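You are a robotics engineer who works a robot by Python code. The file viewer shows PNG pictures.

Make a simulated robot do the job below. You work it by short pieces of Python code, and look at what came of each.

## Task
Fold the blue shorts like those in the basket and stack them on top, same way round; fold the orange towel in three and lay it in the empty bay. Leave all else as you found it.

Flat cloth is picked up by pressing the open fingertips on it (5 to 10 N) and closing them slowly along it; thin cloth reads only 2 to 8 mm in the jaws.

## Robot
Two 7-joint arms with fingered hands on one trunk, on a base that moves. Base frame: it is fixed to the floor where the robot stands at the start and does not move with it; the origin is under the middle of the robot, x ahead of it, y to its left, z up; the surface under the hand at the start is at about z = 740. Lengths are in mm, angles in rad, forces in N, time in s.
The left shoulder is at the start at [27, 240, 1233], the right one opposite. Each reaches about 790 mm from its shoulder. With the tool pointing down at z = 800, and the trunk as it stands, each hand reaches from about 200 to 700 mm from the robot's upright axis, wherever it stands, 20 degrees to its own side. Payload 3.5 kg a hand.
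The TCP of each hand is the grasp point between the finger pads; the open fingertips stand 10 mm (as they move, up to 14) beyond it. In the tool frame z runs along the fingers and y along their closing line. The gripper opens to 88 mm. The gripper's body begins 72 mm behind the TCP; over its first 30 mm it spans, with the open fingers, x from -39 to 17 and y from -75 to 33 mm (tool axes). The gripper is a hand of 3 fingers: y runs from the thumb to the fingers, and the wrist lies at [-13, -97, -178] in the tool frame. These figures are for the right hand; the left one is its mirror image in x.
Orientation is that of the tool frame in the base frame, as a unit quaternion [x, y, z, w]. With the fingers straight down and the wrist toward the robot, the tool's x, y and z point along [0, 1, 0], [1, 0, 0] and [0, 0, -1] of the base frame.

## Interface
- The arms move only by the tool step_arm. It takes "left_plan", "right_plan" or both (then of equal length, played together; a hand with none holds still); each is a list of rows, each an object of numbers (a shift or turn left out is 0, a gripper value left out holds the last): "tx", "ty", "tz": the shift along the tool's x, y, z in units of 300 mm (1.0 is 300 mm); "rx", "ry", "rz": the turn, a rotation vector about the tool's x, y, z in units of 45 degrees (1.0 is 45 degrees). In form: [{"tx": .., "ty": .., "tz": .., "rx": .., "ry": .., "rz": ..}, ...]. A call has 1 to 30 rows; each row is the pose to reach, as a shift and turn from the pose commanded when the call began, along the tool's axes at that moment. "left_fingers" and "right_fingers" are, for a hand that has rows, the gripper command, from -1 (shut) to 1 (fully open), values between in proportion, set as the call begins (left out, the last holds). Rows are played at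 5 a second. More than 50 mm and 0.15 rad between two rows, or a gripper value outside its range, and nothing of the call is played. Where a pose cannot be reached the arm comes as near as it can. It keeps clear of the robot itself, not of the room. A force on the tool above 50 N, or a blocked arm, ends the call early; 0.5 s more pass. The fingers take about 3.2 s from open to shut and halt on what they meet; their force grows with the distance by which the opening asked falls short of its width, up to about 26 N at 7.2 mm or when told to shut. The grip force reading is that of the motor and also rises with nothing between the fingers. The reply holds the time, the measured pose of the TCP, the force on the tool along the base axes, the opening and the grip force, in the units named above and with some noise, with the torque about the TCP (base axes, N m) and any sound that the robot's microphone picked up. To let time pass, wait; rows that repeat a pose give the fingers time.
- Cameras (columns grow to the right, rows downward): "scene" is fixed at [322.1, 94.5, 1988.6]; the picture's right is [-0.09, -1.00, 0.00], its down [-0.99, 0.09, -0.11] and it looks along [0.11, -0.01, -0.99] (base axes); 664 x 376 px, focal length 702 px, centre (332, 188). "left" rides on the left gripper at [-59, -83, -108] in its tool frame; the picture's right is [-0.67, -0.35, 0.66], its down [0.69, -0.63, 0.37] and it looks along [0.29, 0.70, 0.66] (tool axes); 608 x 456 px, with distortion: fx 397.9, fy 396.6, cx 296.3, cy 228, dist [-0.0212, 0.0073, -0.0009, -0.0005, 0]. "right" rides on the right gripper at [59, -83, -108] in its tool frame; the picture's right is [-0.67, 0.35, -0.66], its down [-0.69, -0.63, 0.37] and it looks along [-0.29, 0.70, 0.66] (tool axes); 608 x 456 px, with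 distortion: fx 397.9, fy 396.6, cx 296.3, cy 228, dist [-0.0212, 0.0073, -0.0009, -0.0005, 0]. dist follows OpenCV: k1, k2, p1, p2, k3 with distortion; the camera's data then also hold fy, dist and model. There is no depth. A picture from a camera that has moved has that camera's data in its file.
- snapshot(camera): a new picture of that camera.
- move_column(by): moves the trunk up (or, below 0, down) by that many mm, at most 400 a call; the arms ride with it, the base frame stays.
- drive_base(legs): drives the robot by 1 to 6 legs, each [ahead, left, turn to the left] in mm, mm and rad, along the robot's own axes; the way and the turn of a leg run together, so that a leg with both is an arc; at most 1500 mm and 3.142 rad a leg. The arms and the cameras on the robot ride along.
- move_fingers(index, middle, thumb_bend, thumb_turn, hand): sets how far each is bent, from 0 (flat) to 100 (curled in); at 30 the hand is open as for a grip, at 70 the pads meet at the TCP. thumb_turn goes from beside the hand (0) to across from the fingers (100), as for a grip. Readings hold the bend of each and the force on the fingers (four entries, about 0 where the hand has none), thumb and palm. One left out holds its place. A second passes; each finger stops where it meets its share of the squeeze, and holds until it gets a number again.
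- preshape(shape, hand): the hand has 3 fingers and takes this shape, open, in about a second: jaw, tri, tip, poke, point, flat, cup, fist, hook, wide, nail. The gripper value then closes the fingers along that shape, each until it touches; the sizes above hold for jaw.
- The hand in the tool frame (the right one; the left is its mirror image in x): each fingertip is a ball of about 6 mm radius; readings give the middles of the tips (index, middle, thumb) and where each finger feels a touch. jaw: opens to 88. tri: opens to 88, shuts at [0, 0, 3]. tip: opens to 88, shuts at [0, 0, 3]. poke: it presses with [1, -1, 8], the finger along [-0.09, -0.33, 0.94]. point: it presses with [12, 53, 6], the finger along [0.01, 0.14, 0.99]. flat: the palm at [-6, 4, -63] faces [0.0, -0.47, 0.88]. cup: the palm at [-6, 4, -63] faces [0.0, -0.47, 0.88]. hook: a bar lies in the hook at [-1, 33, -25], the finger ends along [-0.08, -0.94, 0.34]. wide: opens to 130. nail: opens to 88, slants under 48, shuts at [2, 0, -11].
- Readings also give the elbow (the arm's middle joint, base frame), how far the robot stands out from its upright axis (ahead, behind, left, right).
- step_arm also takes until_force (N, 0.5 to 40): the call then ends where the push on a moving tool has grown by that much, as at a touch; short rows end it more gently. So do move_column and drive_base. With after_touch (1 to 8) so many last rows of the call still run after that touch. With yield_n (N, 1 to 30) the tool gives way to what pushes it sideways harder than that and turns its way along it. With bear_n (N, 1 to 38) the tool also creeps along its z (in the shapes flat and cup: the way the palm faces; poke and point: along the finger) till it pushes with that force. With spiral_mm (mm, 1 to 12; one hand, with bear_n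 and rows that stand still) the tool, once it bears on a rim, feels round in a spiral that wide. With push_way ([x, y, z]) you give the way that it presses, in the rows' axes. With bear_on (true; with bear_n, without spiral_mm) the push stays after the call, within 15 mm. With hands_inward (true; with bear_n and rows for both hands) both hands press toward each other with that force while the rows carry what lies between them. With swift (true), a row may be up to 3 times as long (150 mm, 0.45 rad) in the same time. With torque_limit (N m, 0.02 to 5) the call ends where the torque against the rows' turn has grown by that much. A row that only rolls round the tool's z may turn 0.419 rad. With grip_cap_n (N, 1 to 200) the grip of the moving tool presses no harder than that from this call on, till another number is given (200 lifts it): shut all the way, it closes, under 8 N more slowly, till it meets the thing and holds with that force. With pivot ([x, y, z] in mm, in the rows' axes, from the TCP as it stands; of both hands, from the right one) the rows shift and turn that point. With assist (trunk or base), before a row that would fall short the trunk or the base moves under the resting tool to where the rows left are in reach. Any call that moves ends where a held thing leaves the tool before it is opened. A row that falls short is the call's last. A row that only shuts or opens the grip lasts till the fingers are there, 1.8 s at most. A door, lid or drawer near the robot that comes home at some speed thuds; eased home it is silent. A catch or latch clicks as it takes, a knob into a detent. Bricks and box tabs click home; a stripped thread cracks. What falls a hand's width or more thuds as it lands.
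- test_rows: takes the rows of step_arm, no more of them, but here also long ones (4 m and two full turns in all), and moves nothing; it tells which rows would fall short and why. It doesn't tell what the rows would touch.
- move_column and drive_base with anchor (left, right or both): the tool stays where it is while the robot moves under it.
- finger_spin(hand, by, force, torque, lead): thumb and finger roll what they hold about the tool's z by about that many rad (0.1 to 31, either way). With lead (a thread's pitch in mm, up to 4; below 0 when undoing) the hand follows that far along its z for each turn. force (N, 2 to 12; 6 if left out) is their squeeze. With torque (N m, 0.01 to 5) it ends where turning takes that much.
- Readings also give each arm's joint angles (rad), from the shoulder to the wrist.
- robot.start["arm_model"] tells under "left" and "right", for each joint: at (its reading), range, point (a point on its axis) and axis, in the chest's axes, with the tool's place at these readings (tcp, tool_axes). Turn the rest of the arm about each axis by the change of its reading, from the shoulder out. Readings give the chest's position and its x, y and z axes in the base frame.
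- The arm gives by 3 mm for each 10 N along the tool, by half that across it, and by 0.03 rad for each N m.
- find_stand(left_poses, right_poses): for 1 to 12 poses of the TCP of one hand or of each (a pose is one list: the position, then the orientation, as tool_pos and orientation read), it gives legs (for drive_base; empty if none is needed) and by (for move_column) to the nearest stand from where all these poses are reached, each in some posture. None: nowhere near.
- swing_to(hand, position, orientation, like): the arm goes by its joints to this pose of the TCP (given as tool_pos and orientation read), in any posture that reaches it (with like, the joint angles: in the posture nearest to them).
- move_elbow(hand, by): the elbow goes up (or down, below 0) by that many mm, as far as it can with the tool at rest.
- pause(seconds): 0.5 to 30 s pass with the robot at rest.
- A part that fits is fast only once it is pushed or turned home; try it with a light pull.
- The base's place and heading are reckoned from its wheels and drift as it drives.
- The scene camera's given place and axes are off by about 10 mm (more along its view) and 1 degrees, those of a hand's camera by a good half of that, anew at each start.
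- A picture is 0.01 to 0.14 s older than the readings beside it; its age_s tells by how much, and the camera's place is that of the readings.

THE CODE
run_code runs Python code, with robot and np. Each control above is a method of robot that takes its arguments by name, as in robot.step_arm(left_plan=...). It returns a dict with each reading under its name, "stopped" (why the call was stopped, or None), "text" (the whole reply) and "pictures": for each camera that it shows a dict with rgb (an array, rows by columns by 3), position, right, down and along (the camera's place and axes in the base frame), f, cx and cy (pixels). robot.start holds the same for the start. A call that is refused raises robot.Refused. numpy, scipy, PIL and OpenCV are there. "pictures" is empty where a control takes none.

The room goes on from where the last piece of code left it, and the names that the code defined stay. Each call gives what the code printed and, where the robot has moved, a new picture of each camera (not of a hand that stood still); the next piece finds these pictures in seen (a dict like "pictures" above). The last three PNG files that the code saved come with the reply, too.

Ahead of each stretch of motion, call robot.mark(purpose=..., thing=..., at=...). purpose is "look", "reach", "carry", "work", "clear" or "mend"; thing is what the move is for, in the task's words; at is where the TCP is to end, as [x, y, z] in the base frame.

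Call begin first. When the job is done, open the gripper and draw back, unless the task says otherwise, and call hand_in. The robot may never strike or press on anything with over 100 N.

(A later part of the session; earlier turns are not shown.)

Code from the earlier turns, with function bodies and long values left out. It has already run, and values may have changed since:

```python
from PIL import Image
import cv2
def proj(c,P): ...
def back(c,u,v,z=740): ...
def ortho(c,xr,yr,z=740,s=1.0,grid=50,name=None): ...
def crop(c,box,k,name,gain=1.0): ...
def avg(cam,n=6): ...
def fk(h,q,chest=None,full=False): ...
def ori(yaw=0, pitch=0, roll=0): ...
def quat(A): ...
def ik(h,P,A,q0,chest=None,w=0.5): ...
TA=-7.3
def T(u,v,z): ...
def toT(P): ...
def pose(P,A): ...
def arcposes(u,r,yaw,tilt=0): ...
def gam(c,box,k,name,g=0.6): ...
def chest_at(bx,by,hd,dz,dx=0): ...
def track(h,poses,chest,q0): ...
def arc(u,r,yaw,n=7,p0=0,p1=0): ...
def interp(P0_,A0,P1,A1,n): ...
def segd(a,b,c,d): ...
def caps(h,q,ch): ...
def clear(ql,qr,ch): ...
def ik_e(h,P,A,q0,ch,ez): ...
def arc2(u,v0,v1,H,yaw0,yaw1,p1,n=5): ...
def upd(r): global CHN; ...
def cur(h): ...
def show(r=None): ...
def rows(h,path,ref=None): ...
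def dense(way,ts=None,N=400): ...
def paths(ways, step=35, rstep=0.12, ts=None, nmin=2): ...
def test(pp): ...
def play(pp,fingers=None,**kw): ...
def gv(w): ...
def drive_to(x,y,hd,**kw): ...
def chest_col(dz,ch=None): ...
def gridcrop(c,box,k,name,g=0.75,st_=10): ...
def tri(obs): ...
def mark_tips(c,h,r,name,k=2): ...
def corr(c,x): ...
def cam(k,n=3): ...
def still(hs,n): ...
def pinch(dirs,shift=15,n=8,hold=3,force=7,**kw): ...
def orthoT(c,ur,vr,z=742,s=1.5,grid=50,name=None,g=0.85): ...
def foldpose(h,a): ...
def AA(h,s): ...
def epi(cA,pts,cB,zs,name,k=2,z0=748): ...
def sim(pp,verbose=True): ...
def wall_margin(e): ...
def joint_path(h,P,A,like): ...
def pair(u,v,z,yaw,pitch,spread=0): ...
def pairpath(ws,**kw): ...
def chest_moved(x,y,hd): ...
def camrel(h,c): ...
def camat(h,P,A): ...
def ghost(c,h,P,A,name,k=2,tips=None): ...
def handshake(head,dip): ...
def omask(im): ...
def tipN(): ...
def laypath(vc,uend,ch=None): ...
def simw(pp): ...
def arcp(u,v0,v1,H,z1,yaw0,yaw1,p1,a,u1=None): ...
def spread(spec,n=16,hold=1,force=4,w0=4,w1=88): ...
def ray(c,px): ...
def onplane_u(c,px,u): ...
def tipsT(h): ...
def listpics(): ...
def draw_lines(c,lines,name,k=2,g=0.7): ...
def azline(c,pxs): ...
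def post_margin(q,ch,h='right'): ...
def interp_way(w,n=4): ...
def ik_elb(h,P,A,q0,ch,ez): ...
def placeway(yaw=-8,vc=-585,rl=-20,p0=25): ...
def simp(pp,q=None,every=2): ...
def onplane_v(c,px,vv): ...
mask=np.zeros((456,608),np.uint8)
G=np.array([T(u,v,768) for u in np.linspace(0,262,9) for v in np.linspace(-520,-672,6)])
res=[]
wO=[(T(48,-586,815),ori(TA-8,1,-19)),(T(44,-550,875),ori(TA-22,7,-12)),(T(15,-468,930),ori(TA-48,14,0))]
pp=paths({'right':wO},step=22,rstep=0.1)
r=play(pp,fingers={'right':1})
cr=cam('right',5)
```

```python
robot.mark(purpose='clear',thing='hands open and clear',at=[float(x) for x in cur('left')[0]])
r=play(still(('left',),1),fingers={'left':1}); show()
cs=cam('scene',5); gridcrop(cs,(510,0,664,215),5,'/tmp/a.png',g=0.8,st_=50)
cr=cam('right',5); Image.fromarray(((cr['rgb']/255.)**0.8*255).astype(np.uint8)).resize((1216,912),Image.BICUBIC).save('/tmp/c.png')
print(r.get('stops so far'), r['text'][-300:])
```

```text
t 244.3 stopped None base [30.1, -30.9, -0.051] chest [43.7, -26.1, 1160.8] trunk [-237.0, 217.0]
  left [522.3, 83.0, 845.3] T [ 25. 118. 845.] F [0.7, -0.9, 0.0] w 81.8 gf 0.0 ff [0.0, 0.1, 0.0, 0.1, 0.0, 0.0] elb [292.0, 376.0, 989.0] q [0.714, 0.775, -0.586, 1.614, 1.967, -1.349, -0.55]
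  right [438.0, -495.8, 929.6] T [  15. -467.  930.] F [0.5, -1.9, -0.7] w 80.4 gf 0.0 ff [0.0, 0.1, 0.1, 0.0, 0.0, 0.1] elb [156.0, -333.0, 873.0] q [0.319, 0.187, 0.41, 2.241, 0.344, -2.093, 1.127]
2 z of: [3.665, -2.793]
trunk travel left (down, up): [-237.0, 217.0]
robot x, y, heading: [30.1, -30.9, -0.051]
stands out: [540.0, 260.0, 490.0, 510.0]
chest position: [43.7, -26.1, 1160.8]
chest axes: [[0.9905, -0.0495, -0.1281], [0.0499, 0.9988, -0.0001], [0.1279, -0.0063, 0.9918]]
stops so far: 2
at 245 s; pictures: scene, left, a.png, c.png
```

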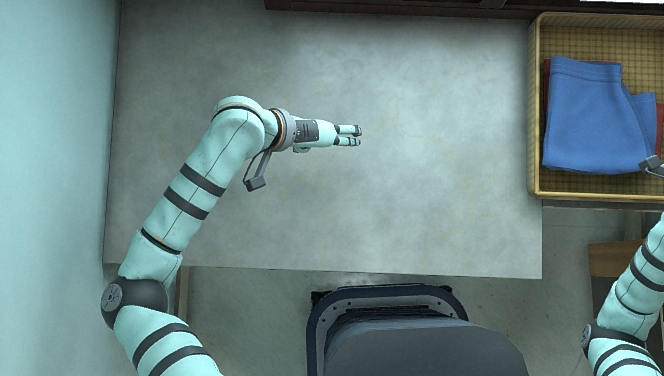

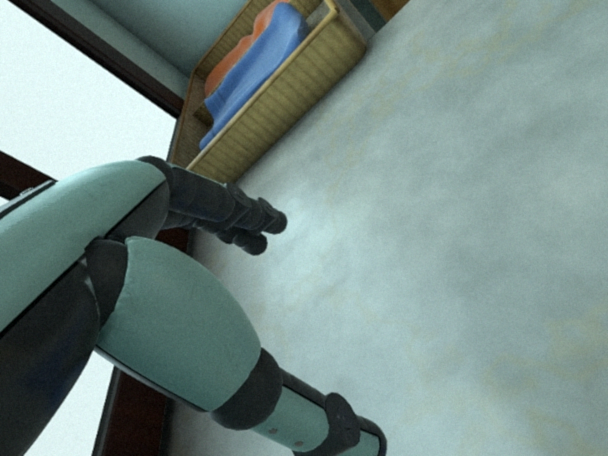

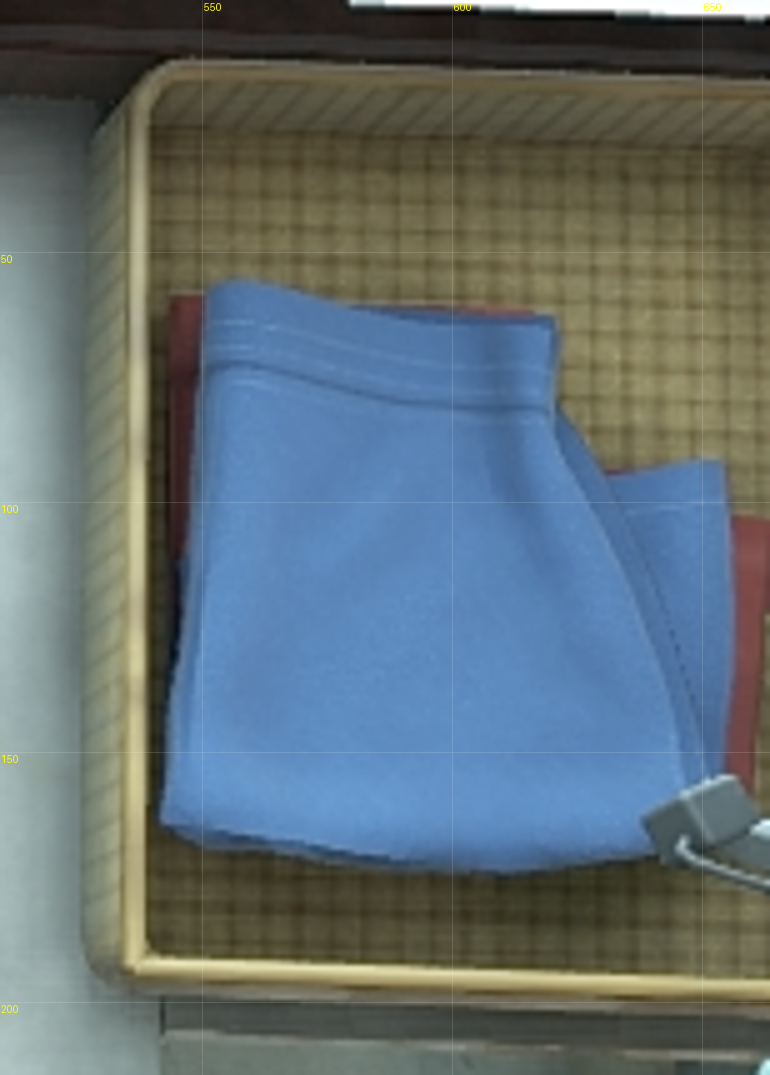

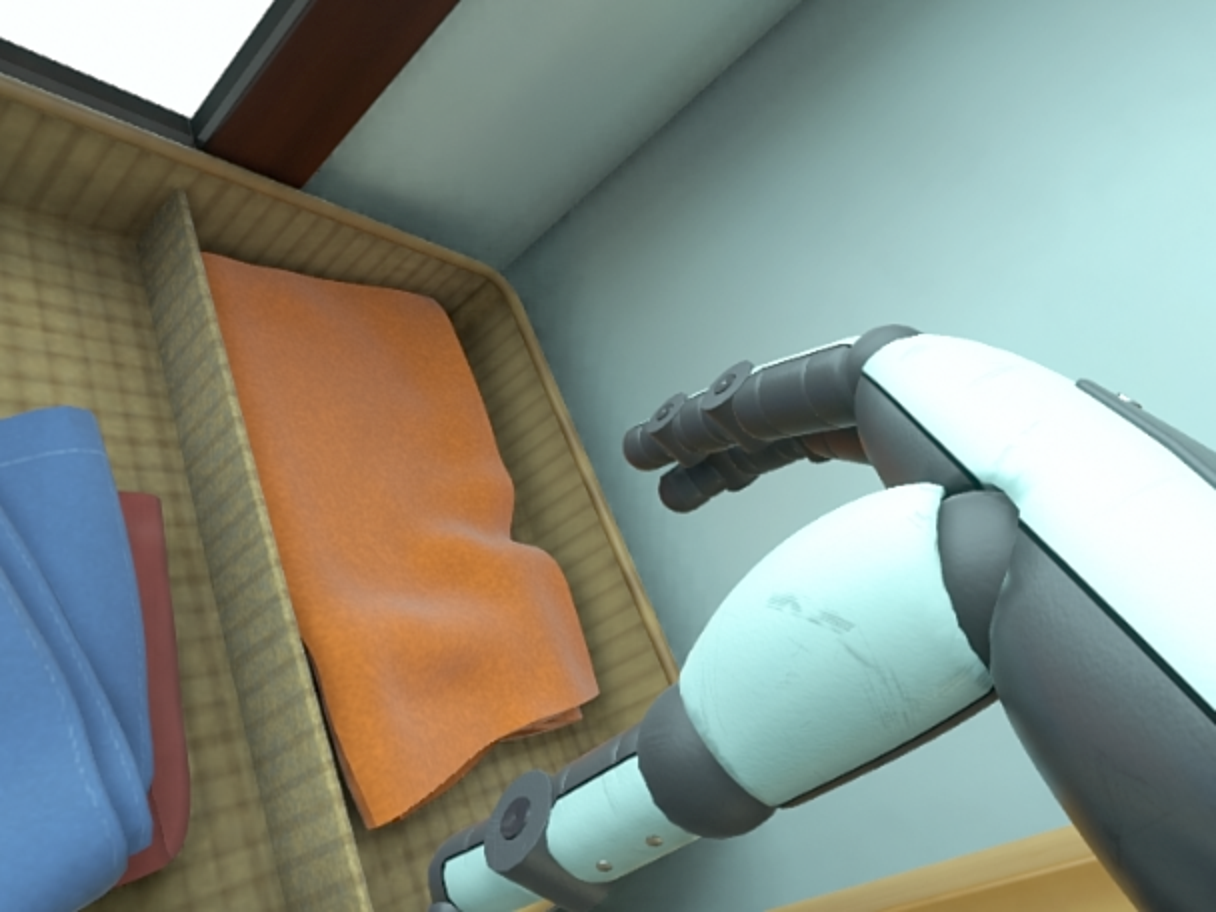

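Request:
hand_in()

```text
Handed in.
```

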